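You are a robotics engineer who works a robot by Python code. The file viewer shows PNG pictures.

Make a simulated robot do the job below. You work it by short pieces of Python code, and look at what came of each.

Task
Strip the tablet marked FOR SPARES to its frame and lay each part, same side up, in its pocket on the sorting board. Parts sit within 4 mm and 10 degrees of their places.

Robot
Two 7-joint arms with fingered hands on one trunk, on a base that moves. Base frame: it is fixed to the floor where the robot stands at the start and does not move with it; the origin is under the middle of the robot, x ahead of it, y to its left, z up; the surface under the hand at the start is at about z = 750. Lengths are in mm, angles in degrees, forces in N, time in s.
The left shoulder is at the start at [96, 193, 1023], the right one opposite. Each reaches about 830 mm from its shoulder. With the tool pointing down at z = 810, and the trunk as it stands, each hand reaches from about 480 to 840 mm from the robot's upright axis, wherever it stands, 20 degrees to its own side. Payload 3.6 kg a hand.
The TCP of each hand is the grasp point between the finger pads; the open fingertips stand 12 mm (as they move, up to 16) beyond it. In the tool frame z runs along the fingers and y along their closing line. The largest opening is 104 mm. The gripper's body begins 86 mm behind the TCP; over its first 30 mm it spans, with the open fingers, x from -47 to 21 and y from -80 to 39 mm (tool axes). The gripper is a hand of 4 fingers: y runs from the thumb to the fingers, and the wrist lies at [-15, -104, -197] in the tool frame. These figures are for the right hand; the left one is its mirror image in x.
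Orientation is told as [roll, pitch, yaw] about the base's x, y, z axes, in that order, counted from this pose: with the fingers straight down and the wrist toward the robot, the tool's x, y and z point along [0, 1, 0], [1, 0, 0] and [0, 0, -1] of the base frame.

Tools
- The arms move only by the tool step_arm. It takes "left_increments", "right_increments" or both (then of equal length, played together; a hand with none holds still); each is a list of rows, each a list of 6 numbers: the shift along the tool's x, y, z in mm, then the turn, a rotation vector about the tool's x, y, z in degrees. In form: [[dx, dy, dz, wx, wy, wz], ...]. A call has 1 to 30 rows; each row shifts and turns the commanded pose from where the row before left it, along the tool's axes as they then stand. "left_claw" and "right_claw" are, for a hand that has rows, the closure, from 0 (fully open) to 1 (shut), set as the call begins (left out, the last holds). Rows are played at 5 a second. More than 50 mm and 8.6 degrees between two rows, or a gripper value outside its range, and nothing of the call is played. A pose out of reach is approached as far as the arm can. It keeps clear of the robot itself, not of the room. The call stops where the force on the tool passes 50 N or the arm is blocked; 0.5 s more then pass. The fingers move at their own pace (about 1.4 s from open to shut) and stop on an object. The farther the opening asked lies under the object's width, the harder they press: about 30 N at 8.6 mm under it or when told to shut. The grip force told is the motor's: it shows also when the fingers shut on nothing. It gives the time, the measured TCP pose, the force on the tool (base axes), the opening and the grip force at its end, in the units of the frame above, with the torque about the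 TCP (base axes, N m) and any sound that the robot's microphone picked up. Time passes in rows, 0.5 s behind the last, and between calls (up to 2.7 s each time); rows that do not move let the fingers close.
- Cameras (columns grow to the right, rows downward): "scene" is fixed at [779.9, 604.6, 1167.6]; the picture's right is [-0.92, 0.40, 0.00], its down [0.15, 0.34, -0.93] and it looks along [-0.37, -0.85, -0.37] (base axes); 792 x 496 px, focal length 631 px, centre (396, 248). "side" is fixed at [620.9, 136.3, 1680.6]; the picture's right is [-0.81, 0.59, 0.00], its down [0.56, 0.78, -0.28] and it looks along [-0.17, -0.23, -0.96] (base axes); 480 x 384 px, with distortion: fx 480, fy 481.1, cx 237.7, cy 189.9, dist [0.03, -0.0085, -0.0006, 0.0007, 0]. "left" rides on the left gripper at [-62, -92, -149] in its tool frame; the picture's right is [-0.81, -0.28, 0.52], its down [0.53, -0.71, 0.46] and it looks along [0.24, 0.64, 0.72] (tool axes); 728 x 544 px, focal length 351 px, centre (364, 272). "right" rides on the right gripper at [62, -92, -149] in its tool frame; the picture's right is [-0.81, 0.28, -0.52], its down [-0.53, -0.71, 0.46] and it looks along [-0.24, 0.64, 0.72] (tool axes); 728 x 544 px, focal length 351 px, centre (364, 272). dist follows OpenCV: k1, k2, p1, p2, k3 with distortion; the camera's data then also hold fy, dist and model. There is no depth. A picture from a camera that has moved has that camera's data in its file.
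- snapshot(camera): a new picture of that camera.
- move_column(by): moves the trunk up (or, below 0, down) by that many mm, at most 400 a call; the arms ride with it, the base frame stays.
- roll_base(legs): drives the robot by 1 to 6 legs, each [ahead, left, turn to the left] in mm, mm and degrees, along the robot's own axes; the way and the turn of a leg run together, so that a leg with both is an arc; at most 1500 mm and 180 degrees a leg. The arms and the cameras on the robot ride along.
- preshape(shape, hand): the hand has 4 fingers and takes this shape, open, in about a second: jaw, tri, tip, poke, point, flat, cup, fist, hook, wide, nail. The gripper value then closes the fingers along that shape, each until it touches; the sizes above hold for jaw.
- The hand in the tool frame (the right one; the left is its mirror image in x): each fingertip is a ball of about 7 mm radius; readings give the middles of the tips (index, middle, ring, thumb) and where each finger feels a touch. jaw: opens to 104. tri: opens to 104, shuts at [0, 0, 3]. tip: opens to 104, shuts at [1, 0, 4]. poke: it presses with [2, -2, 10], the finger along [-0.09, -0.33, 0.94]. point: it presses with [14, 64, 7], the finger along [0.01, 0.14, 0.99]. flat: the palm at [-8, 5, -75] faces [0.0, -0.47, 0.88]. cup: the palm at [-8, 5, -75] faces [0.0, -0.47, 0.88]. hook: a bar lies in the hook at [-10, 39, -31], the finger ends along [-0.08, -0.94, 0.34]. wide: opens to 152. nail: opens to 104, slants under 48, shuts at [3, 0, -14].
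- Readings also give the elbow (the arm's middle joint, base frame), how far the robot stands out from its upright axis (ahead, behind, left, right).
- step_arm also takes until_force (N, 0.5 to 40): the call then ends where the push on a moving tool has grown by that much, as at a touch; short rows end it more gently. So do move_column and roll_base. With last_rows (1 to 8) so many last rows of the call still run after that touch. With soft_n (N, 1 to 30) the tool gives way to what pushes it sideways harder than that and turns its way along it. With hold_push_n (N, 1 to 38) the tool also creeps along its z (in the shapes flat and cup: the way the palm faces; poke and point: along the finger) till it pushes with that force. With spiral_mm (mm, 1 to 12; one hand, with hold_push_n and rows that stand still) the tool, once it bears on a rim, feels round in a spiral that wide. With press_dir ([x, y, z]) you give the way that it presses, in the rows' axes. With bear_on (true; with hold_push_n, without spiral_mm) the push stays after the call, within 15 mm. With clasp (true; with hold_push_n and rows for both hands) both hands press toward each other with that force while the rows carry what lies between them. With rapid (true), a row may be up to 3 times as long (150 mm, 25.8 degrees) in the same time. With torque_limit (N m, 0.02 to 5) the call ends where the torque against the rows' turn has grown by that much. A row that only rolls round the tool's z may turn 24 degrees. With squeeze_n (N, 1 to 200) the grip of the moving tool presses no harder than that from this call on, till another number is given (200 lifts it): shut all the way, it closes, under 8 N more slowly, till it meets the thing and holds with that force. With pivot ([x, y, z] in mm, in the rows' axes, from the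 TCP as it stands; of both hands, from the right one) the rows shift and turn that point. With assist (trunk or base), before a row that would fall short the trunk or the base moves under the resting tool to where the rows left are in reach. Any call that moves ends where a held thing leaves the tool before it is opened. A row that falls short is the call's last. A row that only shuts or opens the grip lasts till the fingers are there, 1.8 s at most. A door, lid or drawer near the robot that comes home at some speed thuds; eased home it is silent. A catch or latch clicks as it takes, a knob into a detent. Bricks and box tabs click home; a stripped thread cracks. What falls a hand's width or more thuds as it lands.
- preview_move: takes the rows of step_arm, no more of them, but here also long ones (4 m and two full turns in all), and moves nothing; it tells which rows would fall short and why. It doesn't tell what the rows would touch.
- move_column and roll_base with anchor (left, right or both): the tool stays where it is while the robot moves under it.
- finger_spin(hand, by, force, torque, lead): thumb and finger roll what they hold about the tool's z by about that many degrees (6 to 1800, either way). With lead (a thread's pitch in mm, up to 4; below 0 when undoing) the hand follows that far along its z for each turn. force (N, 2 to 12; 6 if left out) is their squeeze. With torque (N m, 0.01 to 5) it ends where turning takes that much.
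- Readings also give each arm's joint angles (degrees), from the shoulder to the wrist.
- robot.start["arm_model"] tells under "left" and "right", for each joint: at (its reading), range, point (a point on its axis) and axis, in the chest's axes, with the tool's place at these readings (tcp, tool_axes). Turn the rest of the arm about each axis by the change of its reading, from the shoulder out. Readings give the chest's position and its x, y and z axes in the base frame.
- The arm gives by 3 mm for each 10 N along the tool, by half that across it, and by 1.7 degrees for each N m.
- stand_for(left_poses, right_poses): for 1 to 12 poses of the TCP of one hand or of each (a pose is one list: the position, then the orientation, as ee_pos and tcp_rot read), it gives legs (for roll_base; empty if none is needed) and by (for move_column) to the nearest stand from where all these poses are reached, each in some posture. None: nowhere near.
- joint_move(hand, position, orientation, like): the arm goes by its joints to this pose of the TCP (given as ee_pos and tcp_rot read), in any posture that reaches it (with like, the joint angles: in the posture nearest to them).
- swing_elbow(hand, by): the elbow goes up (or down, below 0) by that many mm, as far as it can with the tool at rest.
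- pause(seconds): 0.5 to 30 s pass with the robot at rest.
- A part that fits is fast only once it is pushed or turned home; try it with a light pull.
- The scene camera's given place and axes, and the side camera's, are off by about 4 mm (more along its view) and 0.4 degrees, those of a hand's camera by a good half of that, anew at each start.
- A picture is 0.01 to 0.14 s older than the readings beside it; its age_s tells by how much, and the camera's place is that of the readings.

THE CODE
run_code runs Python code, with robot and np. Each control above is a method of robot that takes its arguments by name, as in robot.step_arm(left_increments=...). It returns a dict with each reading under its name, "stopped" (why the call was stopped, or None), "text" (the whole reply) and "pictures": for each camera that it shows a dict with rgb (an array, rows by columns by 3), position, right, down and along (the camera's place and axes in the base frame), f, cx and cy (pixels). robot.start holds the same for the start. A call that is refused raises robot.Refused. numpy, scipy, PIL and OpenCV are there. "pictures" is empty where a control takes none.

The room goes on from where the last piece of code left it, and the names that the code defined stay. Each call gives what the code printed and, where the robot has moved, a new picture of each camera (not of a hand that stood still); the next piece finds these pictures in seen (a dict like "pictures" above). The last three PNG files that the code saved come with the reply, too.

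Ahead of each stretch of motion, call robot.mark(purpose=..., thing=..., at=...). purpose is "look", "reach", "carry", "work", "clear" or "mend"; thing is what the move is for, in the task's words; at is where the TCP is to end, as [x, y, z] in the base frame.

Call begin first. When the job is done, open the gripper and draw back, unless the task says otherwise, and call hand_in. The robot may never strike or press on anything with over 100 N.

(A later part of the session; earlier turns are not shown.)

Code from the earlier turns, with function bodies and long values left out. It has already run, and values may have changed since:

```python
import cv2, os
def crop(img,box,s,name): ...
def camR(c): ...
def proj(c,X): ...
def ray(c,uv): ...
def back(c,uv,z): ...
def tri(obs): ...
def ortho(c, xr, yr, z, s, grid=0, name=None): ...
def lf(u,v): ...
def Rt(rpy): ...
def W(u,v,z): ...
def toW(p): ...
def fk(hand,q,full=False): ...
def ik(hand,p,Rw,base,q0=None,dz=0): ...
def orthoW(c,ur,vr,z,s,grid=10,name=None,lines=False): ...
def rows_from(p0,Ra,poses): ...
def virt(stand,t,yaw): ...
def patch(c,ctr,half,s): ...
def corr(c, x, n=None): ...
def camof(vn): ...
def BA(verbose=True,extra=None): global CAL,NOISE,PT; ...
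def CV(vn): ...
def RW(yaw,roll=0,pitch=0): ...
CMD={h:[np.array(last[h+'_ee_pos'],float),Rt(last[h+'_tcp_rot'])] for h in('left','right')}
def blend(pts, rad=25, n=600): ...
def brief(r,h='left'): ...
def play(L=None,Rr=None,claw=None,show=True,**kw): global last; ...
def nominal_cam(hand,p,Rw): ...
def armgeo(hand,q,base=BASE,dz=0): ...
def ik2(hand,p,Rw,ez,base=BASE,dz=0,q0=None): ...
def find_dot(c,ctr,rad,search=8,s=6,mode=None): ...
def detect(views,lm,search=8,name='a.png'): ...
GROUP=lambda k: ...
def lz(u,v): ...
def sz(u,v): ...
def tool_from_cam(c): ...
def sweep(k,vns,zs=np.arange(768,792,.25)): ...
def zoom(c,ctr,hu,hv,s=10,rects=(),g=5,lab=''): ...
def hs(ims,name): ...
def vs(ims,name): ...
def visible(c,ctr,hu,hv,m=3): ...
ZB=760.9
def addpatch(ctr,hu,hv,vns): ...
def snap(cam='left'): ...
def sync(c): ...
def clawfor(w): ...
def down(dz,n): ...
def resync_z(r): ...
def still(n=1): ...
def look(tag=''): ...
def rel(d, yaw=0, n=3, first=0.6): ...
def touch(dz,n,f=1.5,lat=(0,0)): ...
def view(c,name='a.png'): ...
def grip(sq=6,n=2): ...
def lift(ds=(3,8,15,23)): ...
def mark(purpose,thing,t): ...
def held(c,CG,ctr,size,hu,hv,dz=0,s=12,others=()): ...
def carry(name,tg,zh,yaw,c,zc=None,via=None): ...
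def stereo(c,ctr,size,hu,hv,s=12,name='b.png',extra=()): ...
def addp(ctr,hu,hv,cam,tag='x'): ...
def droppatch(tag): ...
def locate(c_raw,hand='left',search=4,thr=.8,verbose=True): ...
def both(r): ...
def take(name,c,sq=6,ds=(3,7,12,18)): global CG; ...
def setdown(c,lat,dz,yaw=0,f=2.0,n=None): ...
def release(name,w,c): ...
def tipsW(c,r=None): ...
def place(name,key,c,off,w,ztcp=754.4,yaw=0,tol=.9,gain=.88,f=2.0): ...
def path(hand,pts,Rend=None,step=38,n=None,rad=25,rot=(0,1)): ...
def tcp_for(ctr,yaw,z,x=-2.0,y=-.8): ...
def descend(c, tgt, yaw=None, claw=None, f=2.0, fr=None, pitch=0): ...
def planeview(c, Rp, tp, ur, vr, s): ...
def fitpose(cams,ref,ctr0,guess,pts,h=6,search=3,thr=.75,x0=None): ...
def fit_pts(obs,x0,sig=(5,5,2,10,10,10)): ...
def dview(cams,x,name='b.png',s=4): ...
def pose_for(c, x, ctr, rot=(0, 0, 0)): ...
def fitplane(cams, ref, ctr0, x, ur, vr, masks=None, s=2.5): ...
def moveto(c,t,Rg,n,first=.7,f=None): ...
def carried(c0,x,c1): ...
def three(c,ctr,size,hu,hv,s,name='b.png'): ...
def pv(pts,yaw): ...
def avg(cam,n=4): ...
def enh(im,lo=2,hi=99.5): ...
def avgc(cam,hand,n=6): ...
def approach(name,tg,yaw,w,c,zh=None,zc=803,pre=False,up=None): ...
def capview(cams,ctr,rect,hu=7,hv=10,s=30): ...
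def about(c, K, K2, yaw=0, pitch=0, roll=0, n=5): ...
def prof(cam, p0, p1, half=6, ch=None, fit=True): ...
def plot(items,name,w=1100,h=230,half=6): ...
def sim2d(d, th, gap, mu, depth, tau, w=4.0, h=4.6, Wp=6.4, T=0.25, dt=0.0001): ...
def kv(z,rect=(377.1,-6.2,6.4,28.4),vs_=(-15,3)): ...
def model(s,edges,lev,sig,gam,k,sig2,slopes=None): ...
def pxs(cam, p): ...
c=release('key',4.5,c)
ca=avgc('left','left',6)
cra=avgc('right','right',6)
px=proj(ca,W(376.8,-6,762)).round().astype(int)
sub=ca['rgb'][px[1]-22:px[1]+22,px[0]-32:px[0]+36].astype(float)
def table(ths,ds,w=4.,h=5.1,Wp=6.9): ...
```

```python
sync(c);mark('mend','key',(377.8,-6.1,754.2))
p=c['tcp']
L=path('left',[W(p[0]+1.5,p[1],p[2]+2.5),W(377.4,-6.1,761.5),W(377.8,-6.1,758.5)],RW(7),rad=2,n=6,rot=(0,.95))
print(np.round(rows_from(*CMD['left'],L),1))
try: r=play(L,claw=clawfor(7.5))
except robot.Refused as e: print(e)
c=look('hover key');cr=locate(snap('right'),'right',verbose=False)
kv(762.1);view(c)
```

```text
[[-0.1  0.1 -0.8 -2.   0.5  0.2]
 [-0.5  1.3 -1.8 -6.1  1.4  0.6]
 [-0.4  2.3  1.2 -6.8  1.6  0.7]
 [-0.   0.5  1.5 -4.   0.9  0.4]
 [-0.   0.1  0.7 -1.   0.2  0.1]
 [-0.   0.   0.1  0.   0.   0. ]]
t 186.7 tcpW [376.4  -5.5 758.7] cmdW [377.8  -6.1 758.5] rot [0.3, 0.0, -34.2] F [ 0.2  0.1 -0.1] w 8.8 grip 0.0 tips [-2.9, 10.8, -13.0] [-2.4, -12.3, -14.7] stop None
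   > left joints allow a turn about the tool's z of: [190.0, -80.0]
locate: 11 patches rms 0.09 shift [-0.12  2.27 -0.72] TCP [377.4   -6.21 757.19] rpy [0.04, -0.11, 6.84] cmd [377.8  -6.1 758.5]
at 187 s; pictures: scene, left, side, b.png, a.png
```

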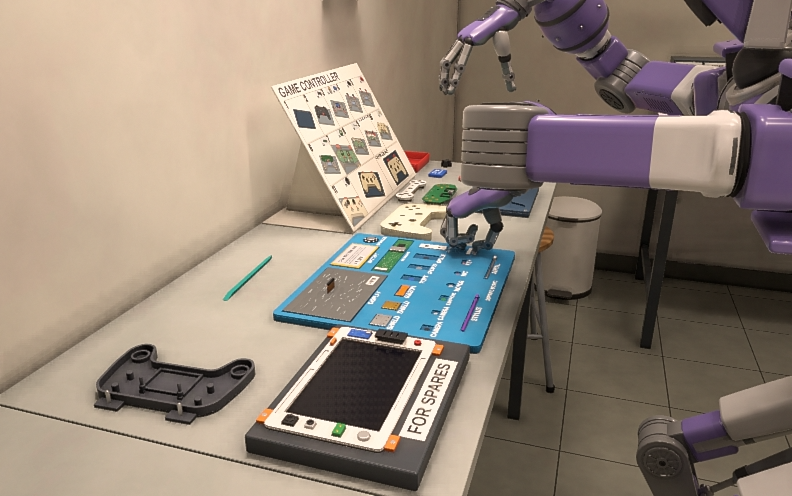

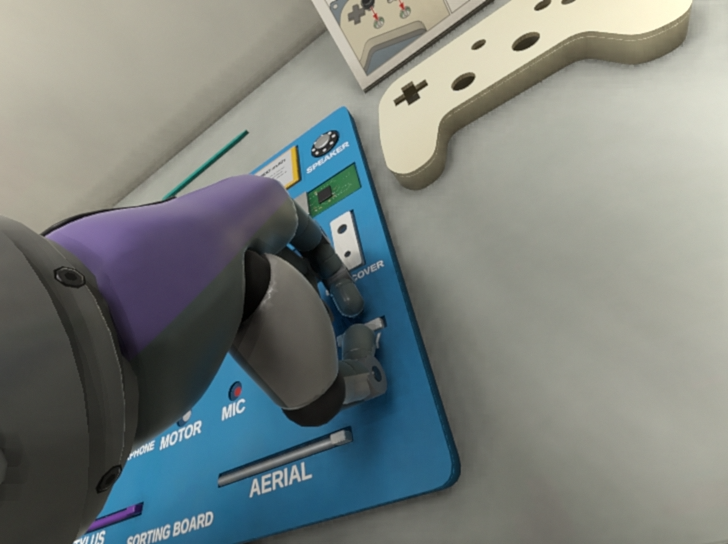

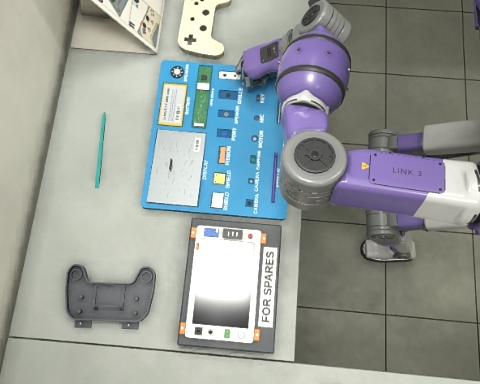

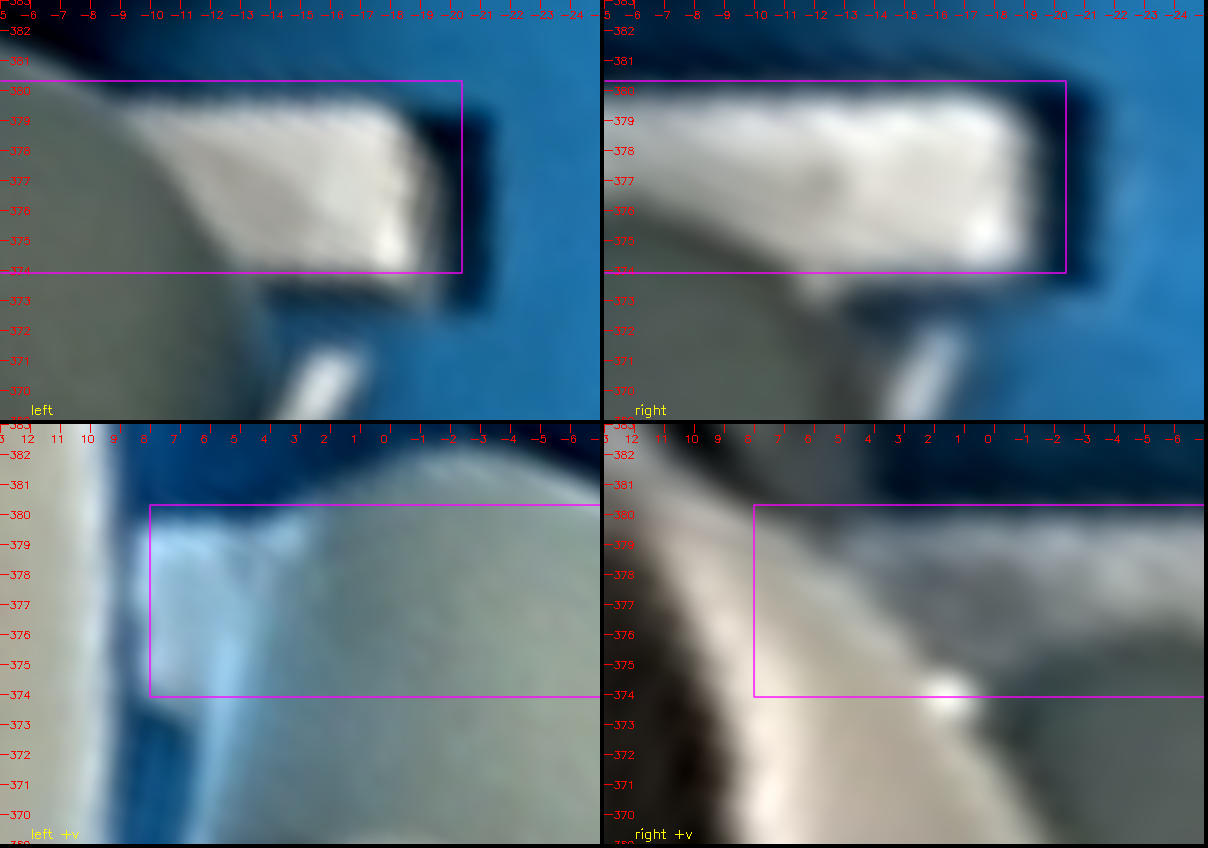

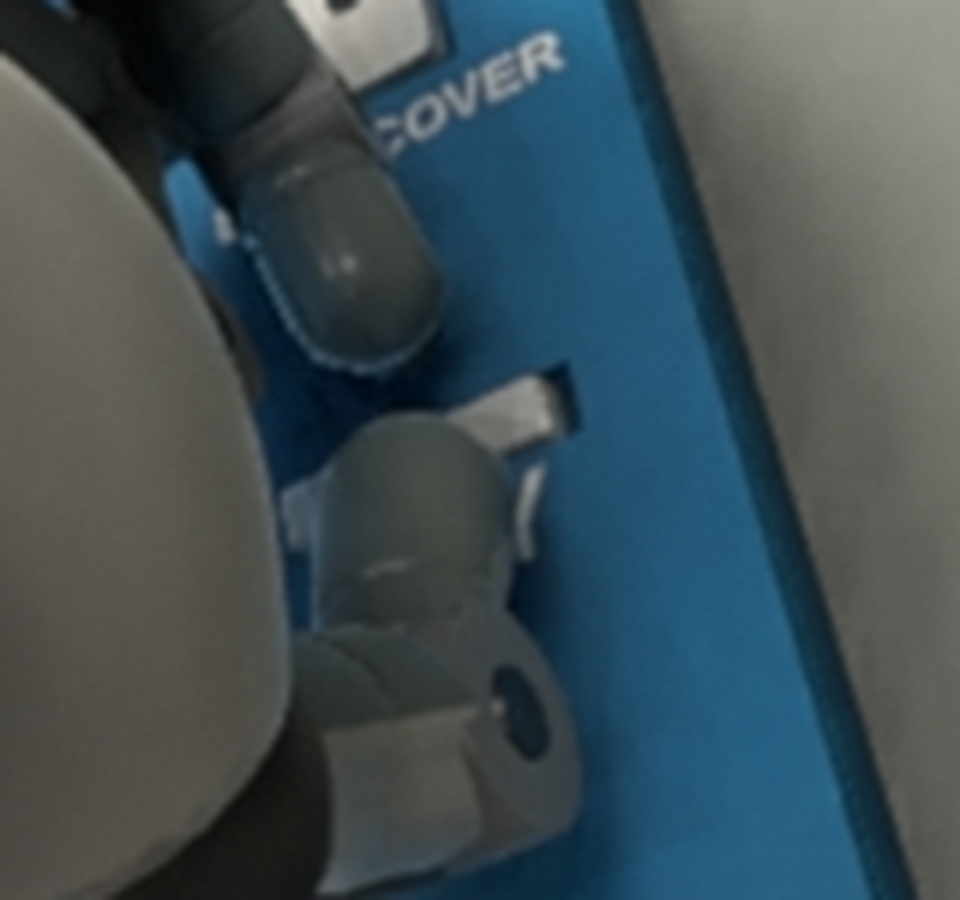

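```python
table(((90,0),(90,1),(82,0),(72,2),(60,1)),np.arange(-.7,3.3,.3),h=5.7)
mark('mend','key',(377.7,-6.1,754))
r=touch(3.9,5,f=3.0,lat=(.3,.1))
c=look('touch key');cr=locate(snap('right'),'right',verbose=False)
kv(762.1)
```

```text
d         -0.7  -0.4  -0.1   0.2   0.5   0.8   1.1   1.4   1.7   2.0   2.3   2.6   2.9   3.2
(90, 0)   0/8/0 0/8/0 4/4/0 8/0/0 8/0/0 8/0/0 8/0/0 4/0/0 0/0/0 0/0/0 0/0/0 0/0/0 0/0/0 0/0/0
(90, 1)   0/8/0 8/0/0 8/0/0 8/0/0 8/0/0 8/0/0 8/0/0 6/0/0 2/0/0 0/0/0 0/0/0 0/0/0 0/0/0 0/0/0
(82, 0)   0/8/0 0/8/0 0/8/0 8/0/0 8/0/0 8/0/0 8/0/0 8/0/0 4/0/0 0/0/0 0/0/0 0/0/0 0/0/0 0/0/0
(72, 2)   0/8/0 0/8/0 0/8/0 8/0/0 8/0/0 8/0/0 8/0/0 8/0/0 8/0/0 4/0/0 0/0/0 0/0/0 0/0/0 0/0/0
(60, 1)   0/8/0 0/8/0 4/4/0 8/0/0 8/0/0 8/0/0 8/0/0 8/0/0 8/0/0 6/0/0 3/0/0 0/0/0 0/0/0 0/0/0
t 188.0 tcpW [376.6  -7.7 755.1] cmdW [378.1  -6.  754.6] rot [0.3, 0.0, -34.2] F [0.4 0.1 0.9] w 8.9 grip 0.0 tips [-3.0, 11.2, -13.6] [-2.4, -12.3, -14.7] stop None
   > left_touch: [[-5.7, 15.1, -7.3], -, -, -]
   > left joints allow a turn about the tool's z of: [180.0, -80.0]
locate: 11 patches rms 0.19 shift [-0.92  1.48 -0.44] TCP [377.61  -6.07 754.05] rpy [0.09, -0.06, 6.87] cmd [378.1  -6.  754.6]
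at 188 s; pictures: scene, left, side, b.png
```

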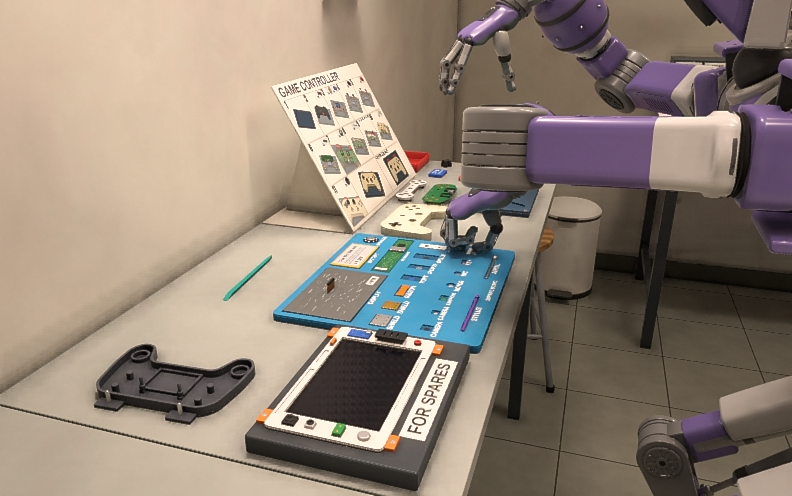

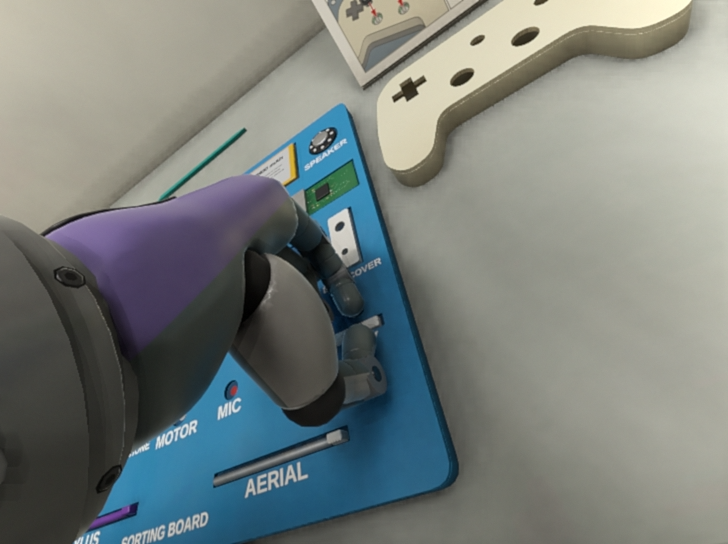

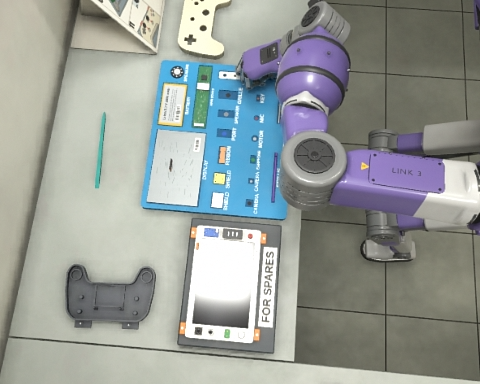

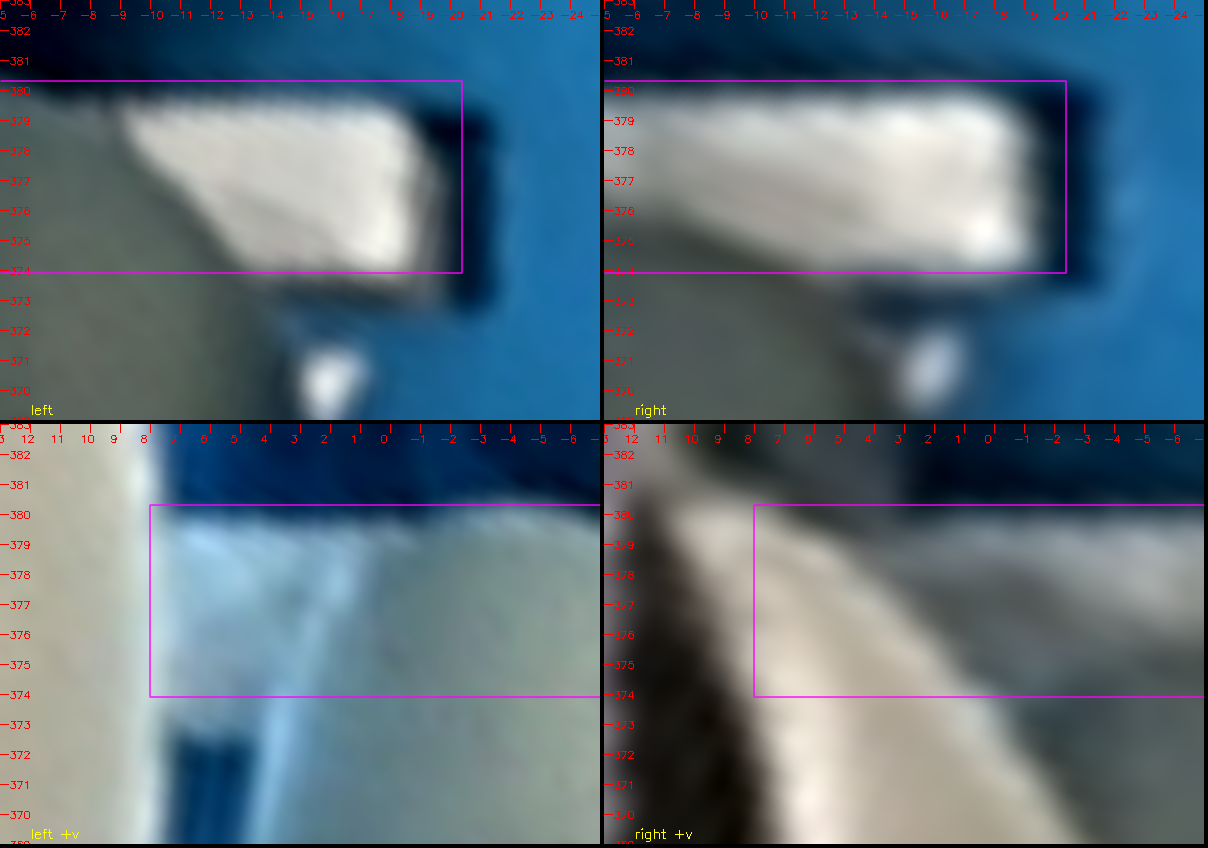

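```python
r=play(still(3),hold_push_n=3)
r=play(still(2),claw=1.0,squeeze_n=4.5,hold_push_n=3)
c=look('grip key');CG=c;cr=locate(snap('right'),'right',verbose=False)
kv(762.1)
```

```text
t 188.9 tcpW [377.4  -5.6 754.5] cmdW [378.1  -6.  754.6] rot [0.2, -0.1, -34.2] F [0.6 0.8 4.6] w 9.0 grip 0.0 tips [-3.9, 10.3, -13.5] [-2.4, -12.3, -14.7] stop None
   > left_mean force: [0.61, -0.04, 2.08]
   > left_touch: [[-6.4, 15.6, -7.3], -, -, [-1.2, -9.7, -6.4]]
   > left joints allow a turn about the tool's z of: [180.0, -80.0]
t 189.8 tcpW [377.6  -5.4 754.5] cmdW [378.1  -6.  754.6] rot [0.2, 0.0, -34.0] F [0.8 1.9 2.1] w 2.7 grip 4.4 tips [-4.0, 7.3, -14.5] [-1.9, -10.0, -14.9] stop None
   > left_mean force: [0.82, -0.22, 3.7]
   > left_touch: [[-3.3, 5.2, -8.5], -, -, [-0.9, -5.3, -8.3]]
   > left joints allow a turn about the tool's z of: [180.0, -80.0]
locate: 11 patches rms 0.18 shift [-0.43  2.31 -0.52] TCP [378.2   -5.88 753.49] rpy [0.08, -0.14, 6.92] cmd [378.1  -6.  754.6]
at 190 s; pictures: scene, left, side, b.png
```

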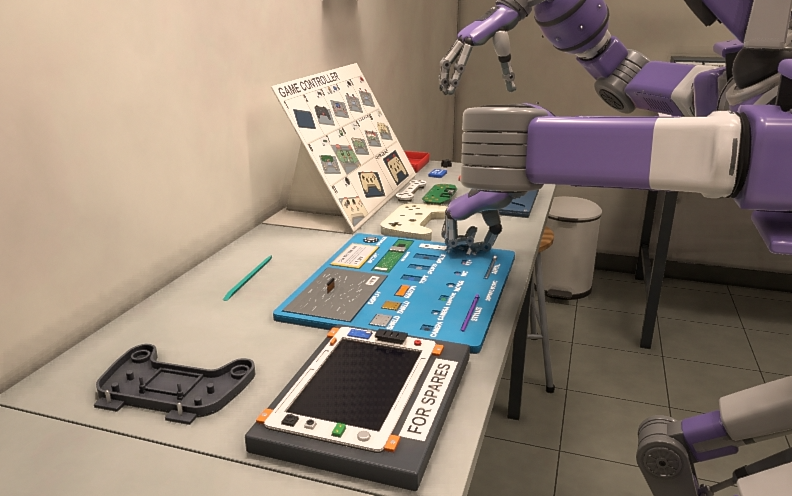

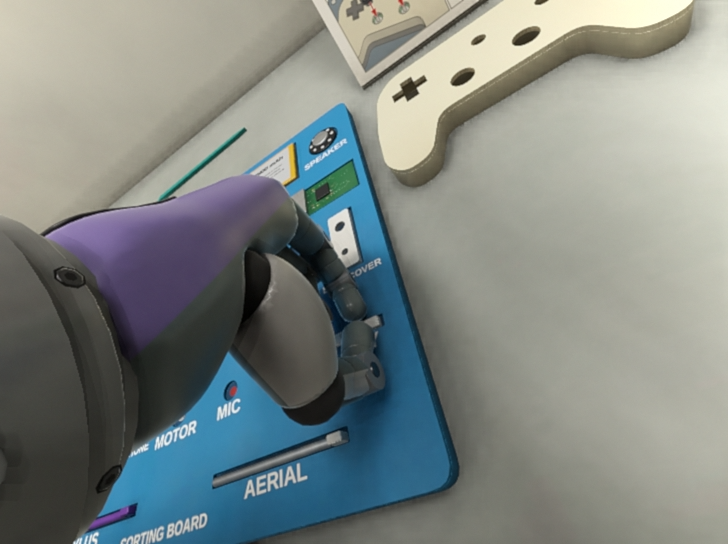

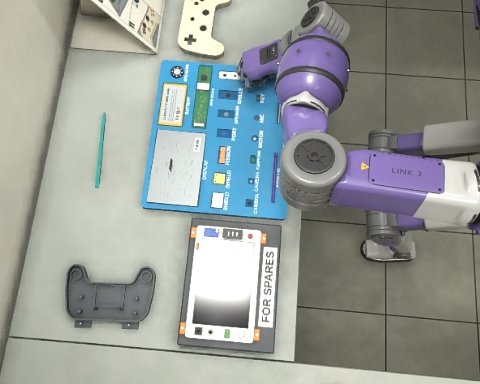

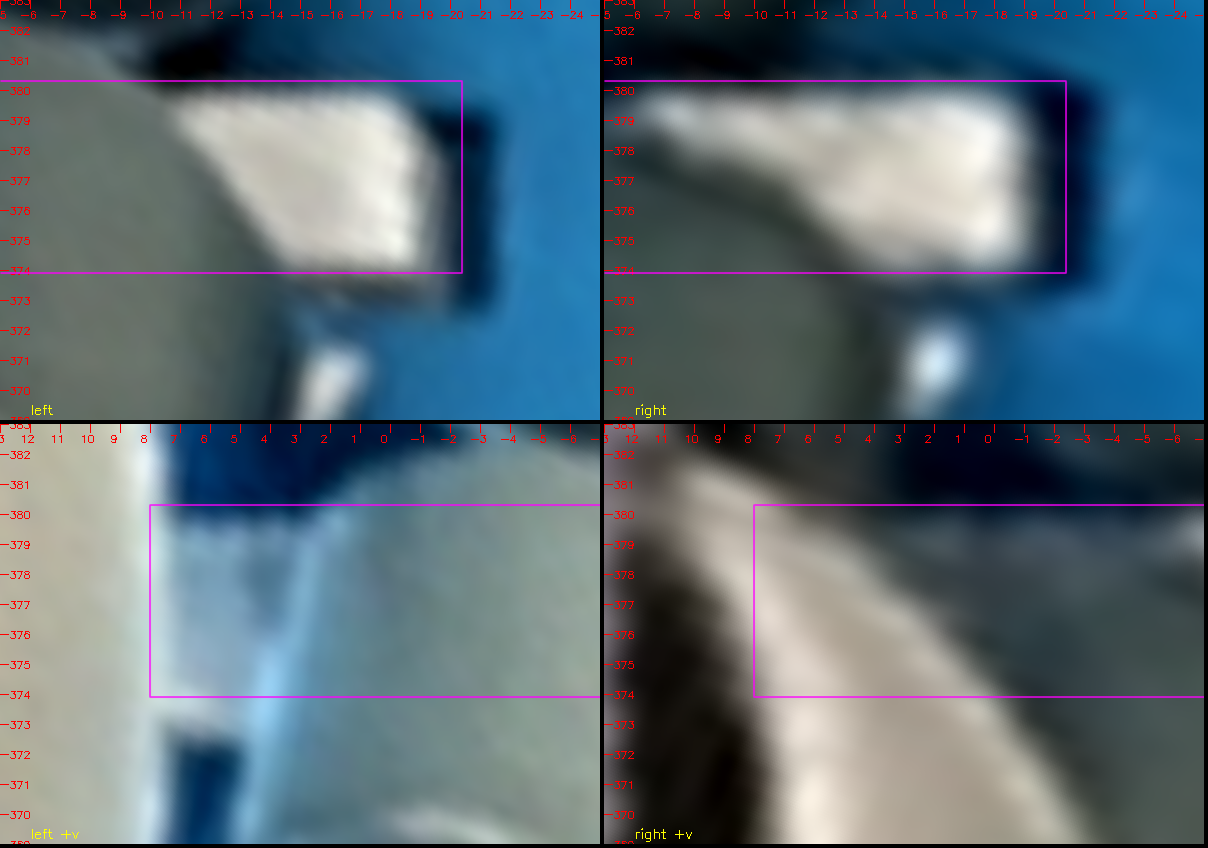

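```python
sync(c);p,Rw=CMD['left'];mark('mend','key',(380.8,-6.7,758.2))
r=play([(p+W(*d),Rw) for d in ((0,0,1.8),(0,0,3.8),(.3,-.3,5.4),(1.5,-.7,5.8),(2.4,-.8,5.8))])
c=look('lift key');cr=locate(snap('right'),'right',verbose=False)
def kv(z,rect=(377.1,-6.35,6.9,29.3),vs_=(-15,3),u=378):
    ims=capview([('left',c),('right',cr)],(u,vs_[0],z),rect)+capview([('left +v',c),('right +v',cr)],(u,vs_[1],z),rect)
    vs([hs(ims[:2],None),hs(ims[2:],None)],'b.png')
zt=762.1+c['tcp'][2]-CG['tcp'][2];print(zt,np.array([377.05,-5.4])+(c['tcp']-CG['tcp'])[:2])
kv(zt);view(c)
```

```text
t 191.0 tcpW [380.4  -7.1 759.8] cmdW [380.6  -6.7 759.3] rot [0.2, 0.0, -34.1] F [ 0.6  0.1 -0.1] w 2.1 grip 4.8 tips [-4.0, 7.3, -14.5] [-2.7, -9.1, -14.6] stop None
   > left_touch: [[1.0, 2.2, -7.7], -, -, [1.1, -4.2, -7.6]]
   > left joints allow a turn about the tool's z of: [180.0, -80.0]
locate: 11 patches rms 0.1 shift [-0.56  2.26 -1.31] TCP [379.37  -6.97 758.18] rpy [0.09, 0.0, 6.89] cmd [380.6   -6.68 759.29]
766.7840970719965 [378.22147742  -6.49151348]
at 191 s; pictures: scene, left, side, b.png, a.png
```

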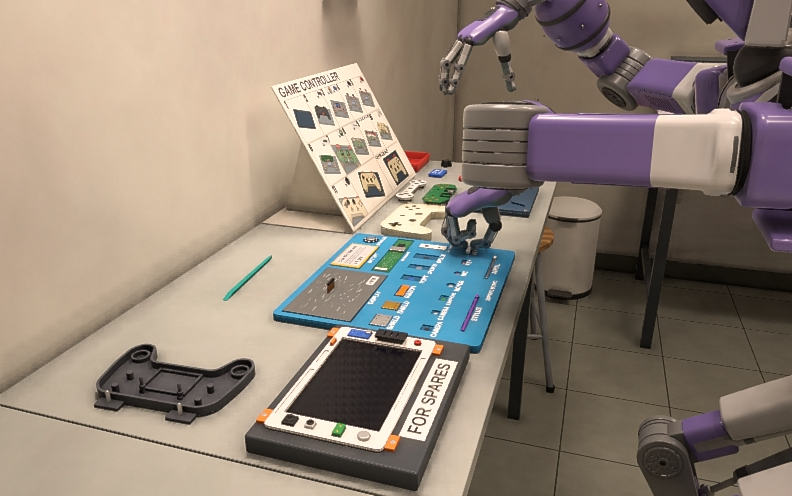

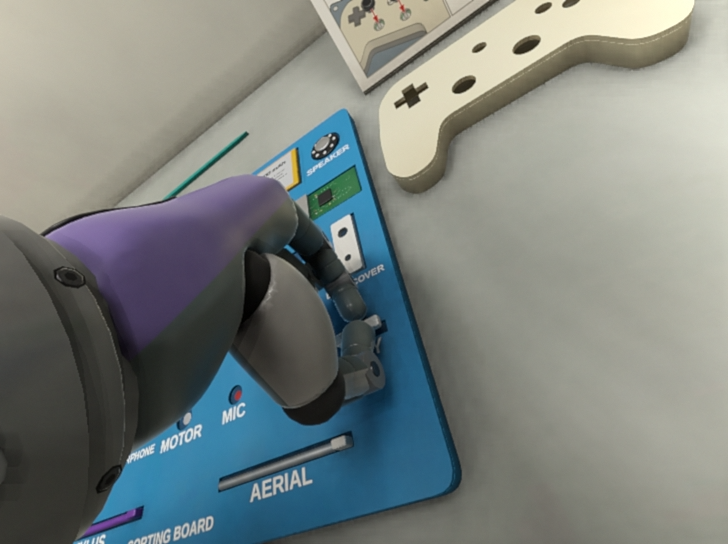

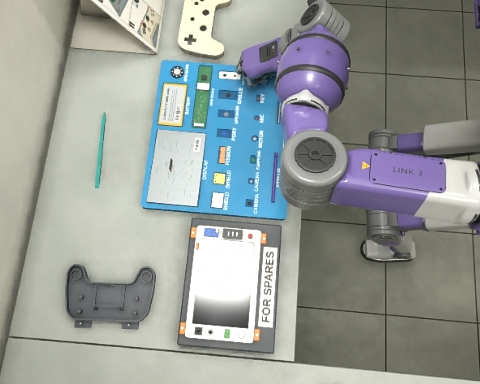

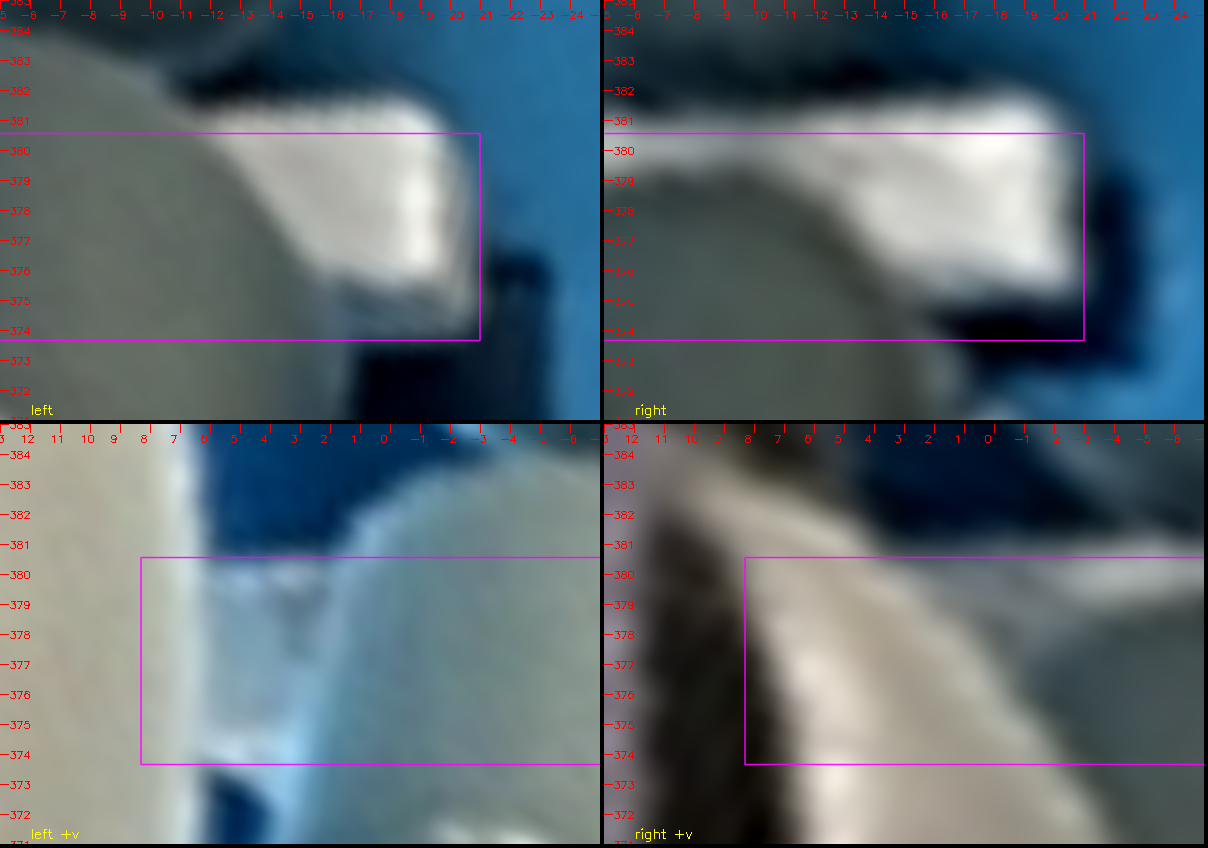

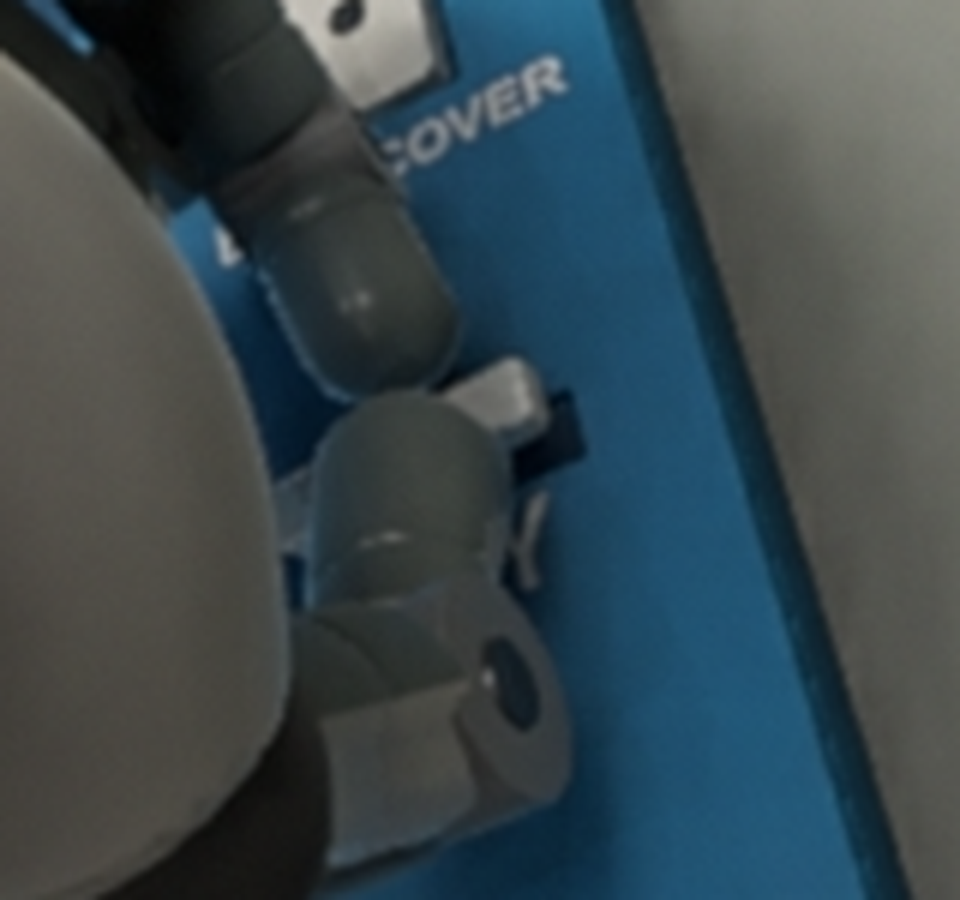

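```python
K=np.array([378.25,-6.7,764.9]);Kt=c['R'].T@W(*(K-c['tcp']))
L=about(c,K,(379.95,-6.4,763.5),yaw=-3.1,n=3)
mark('mend','key',toW(L[-1][0]))
r=play(L);c=look('edge key');cr=locate(snap('right'),'right',verbose=False)
K=c['tcp']+toW(c['R']@Kt);print('K',K.round(2))
kv(K[2]+2,u=379)
```

```text
t 191.9 tcpW [382.4  -5.1 758.2] cmdW [382.3  -6.4 757.9] rot [0.3, 0.2, -37.2] F [-0.   0.5  0.3] w 2.1 grip 4.5 tips [-4.0, 7.3, -14.5] [-2.7, -9.1, -14.6] stop None
   > left_touch: [[0.6, 1.9, -7.7], -, -, [1.5, -3.5, -8.1]]
   > left joints allow a turn about the tool's z of: [180.0, -80.0]
locate: 11 patches rms 0.11 shift [-0.75  2.44 -1.46] TCP [381.54  -6.06 756.96] rpy [0.19, -0.01, 3.88] cmd [382.28  -6.44 757.89]
K [380.44  -5.75 763.68]
at 192 s; pictures: scene, left, side, b.png
```

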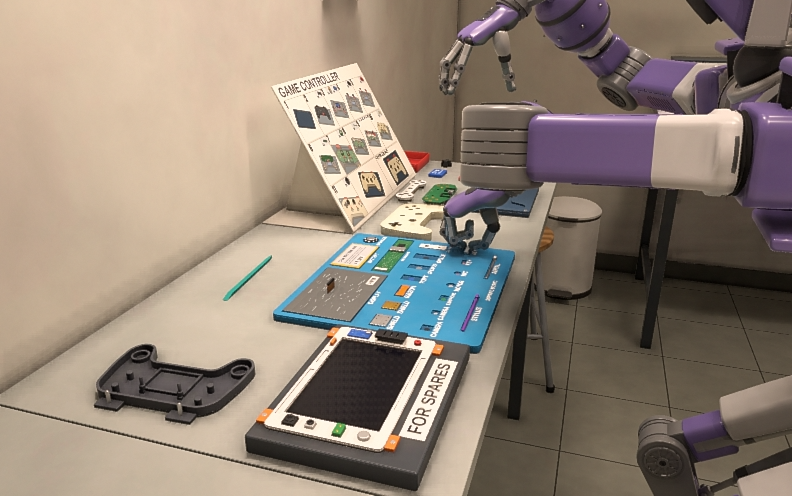

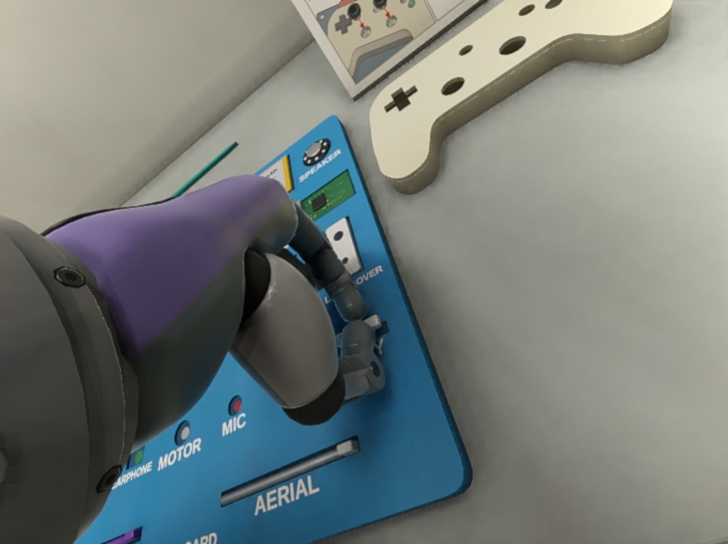

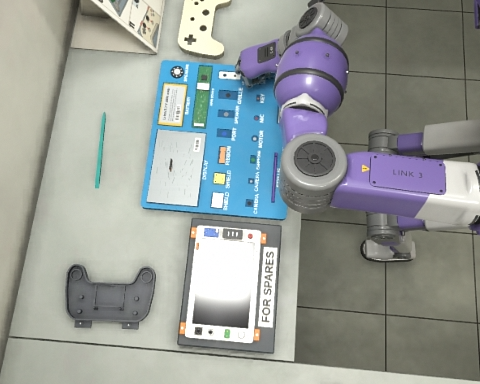

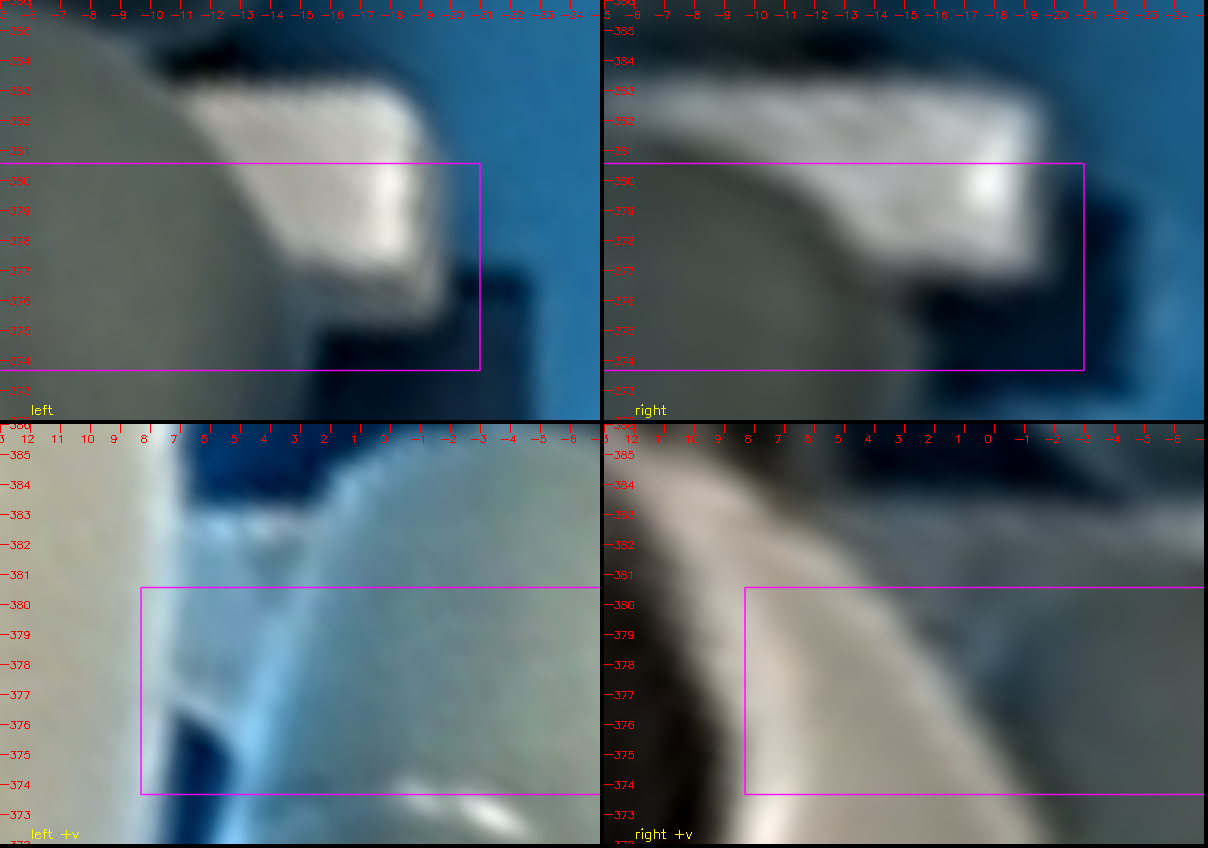

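```python
p,Rw=CMD['left'];mark('mend','key',(380.9,-6.5,756.8))
r=play([(p+W(-.5,-.3,-.1),Rw),(p+W(-.8,-.5,-.2),Rw)]);c=look('edge key');cr=locate(snap('right'),'right',verbose=False)
K=c['tcp']+toW(c['R']@Kt);print('K',K.round(2))
kv(K[2]+2,u=379)
```

```text
t 192.4 tcpW [382.6  -5.1 757.7] cmdW [381.5  -6.9 757.7] rot [0.3, 0.1, -37.2] F [0.  0.3 0.5] w 2.1 grip 3.8 tips [-4.0, 7.3, -14.5] [-2.7, -9.1, -14.6] stop None
   > left_touch: [[1.3, 2.3, -8.3], -, -, [1.0, -3.4, -8.2]]
   > left joints allow a turn about the tool's z of: [180.0, -80.0]
locate: 11 patches rms 0.12 shift [-0.77  2.4  -1.33] TCP [381.58  -6.09 756.55] rpy [0.15, -0.01, 3.8] cmd [381.48  -6.94 757.69]
K [380.47  -5.77 763.27]
at 192 s; pictures: scene, side, b.png
```

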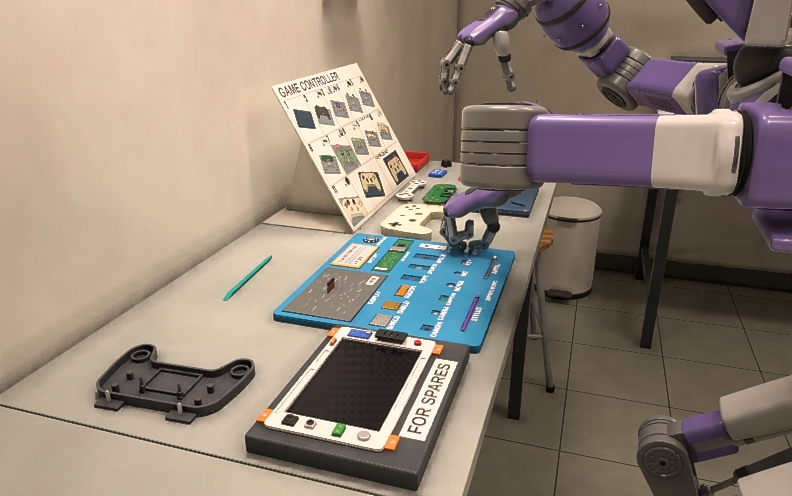

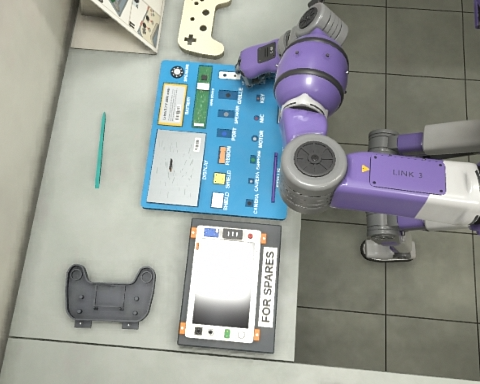

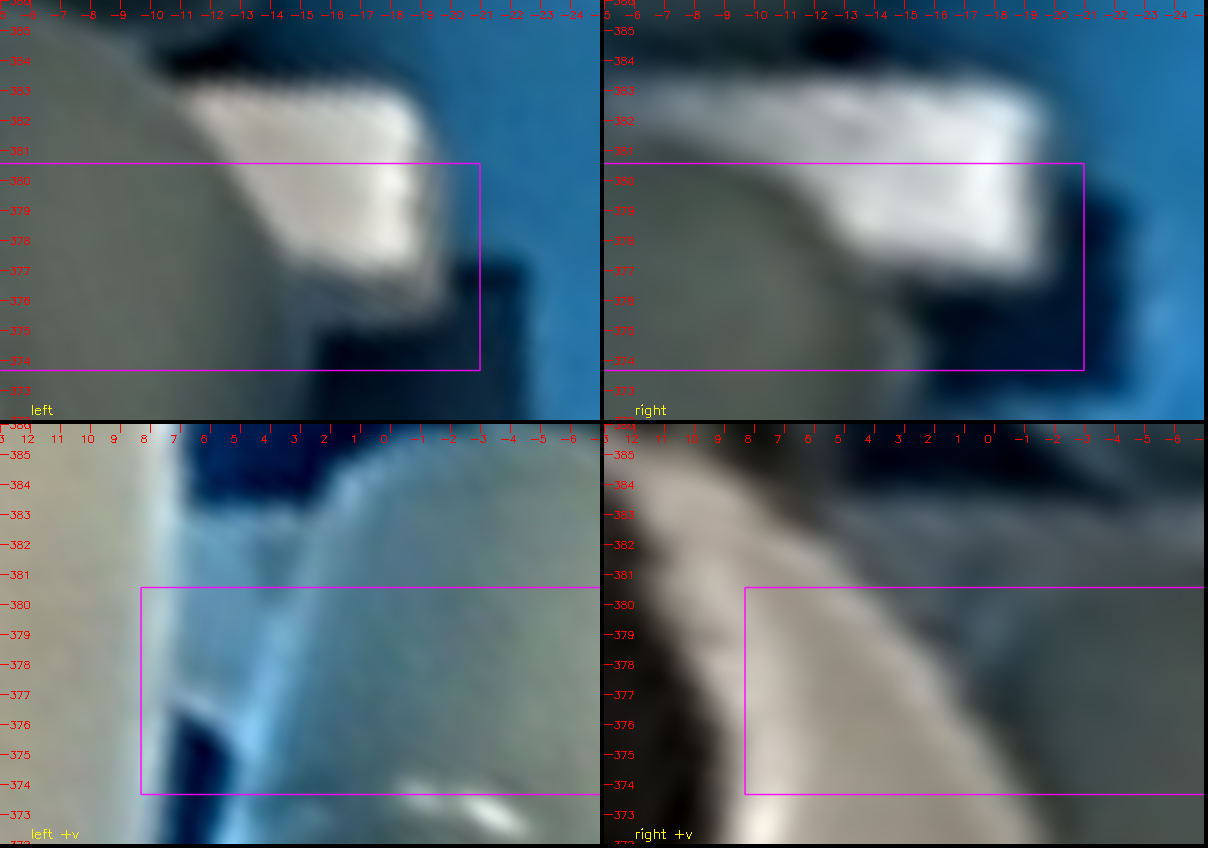

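```python
p,Rw=CMD['left']
r=play([(p+W(-.5,-.1,.1),Rw),(p+W(-.8,-.2,.2),Rw)]);c=look('edge key');cr=locate(snap('right'),'right',verbose=False)
K=c['tcp']+toW(c['R']@Kt);print('K',K.round(2))
kv(K[2]+2,u=379)
```

```text
t 192.9 tcpW [380.5  -7.4 757.1] cmdW [380.7  -7.1 757.9] rot [0.3, 0.0, -37.2] F [-0.1 -0.6 -0.5] w 2.1 grip 5.0 tips [-4.0, 7.3, -14.5] [-2.7, -9.1, -14.6] stop None
   > left_touch: [[0.4, 2.9, -7.4], -, -, [1.3, -4.0, -7.8]]
   > left joints allow a turn about the tool's z of: [180.0, -80.0]
locate: 11 patches rms 0.13 shift [-0.73  2.05 -0.71] TCP [381.04  -7.45 756.63] rpy [0.09, 0.04, 3.84] cmd [380.68  -7.14 757.89]
K [379.94  -7.12 763.35]
at 193 s; pictures: scene, side, b.png
```

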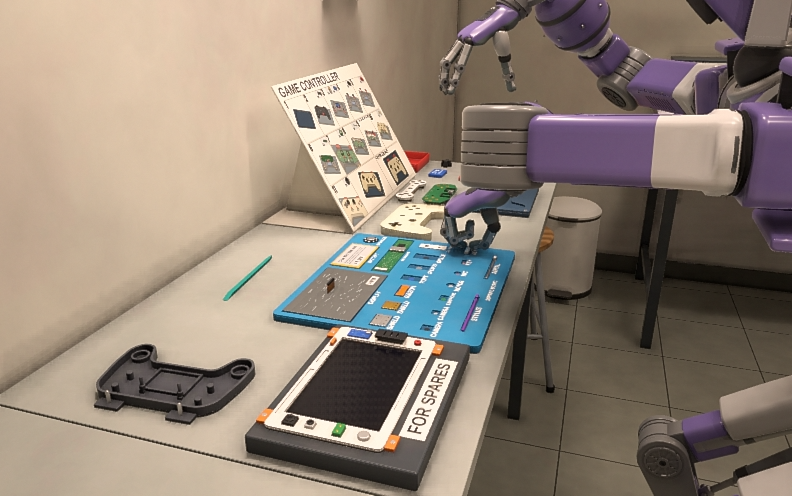

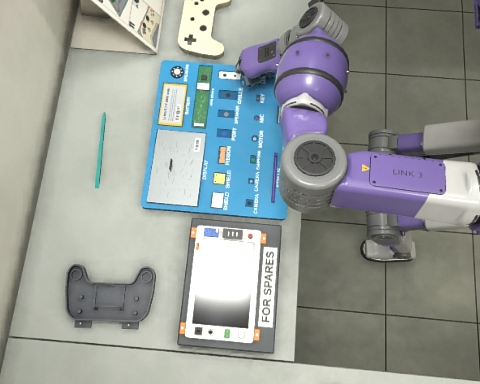

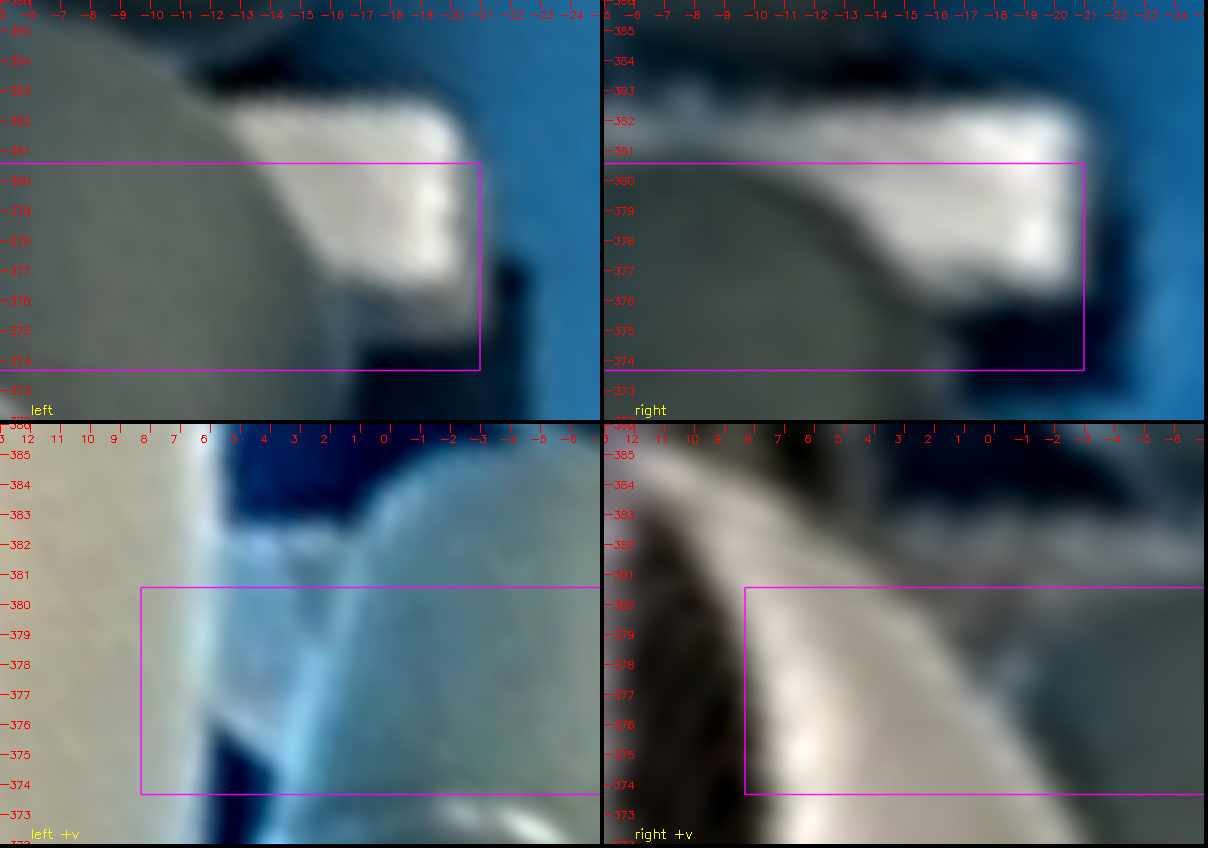

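```python
c=release('key',12,c);cr=locate(snap('right'),'right',verbose=False)
kv(763.8,u=377);view(c)
```

```text
t 194.1 tcpW [380.5  -7.3 757.1] cmdW [380.7  -7.1 757.9] rot [0.3, 0.1, -37.2] F [0.2 0.6 0.7] w 11.3 grip 0.0 tips [-2.8, 13.5, -13.9] [-3.3, -13.9, -14.7] stop None
   > left_mean force: [-0.13, 0.01, 0.01]
   > left joints allow a turn about the tool's z of: [180.0, -80.0]
locate: 11 patches rms 0.11 shift [-0.74  1.97 -0.7 ] TCP [381.02  -7.4  756.63] rpy [0.09, 0.04, 3.84] cmd [380.68  -7.14 757.89]
at 194 s; pictures: scene, left, side, b.png, a.png
```

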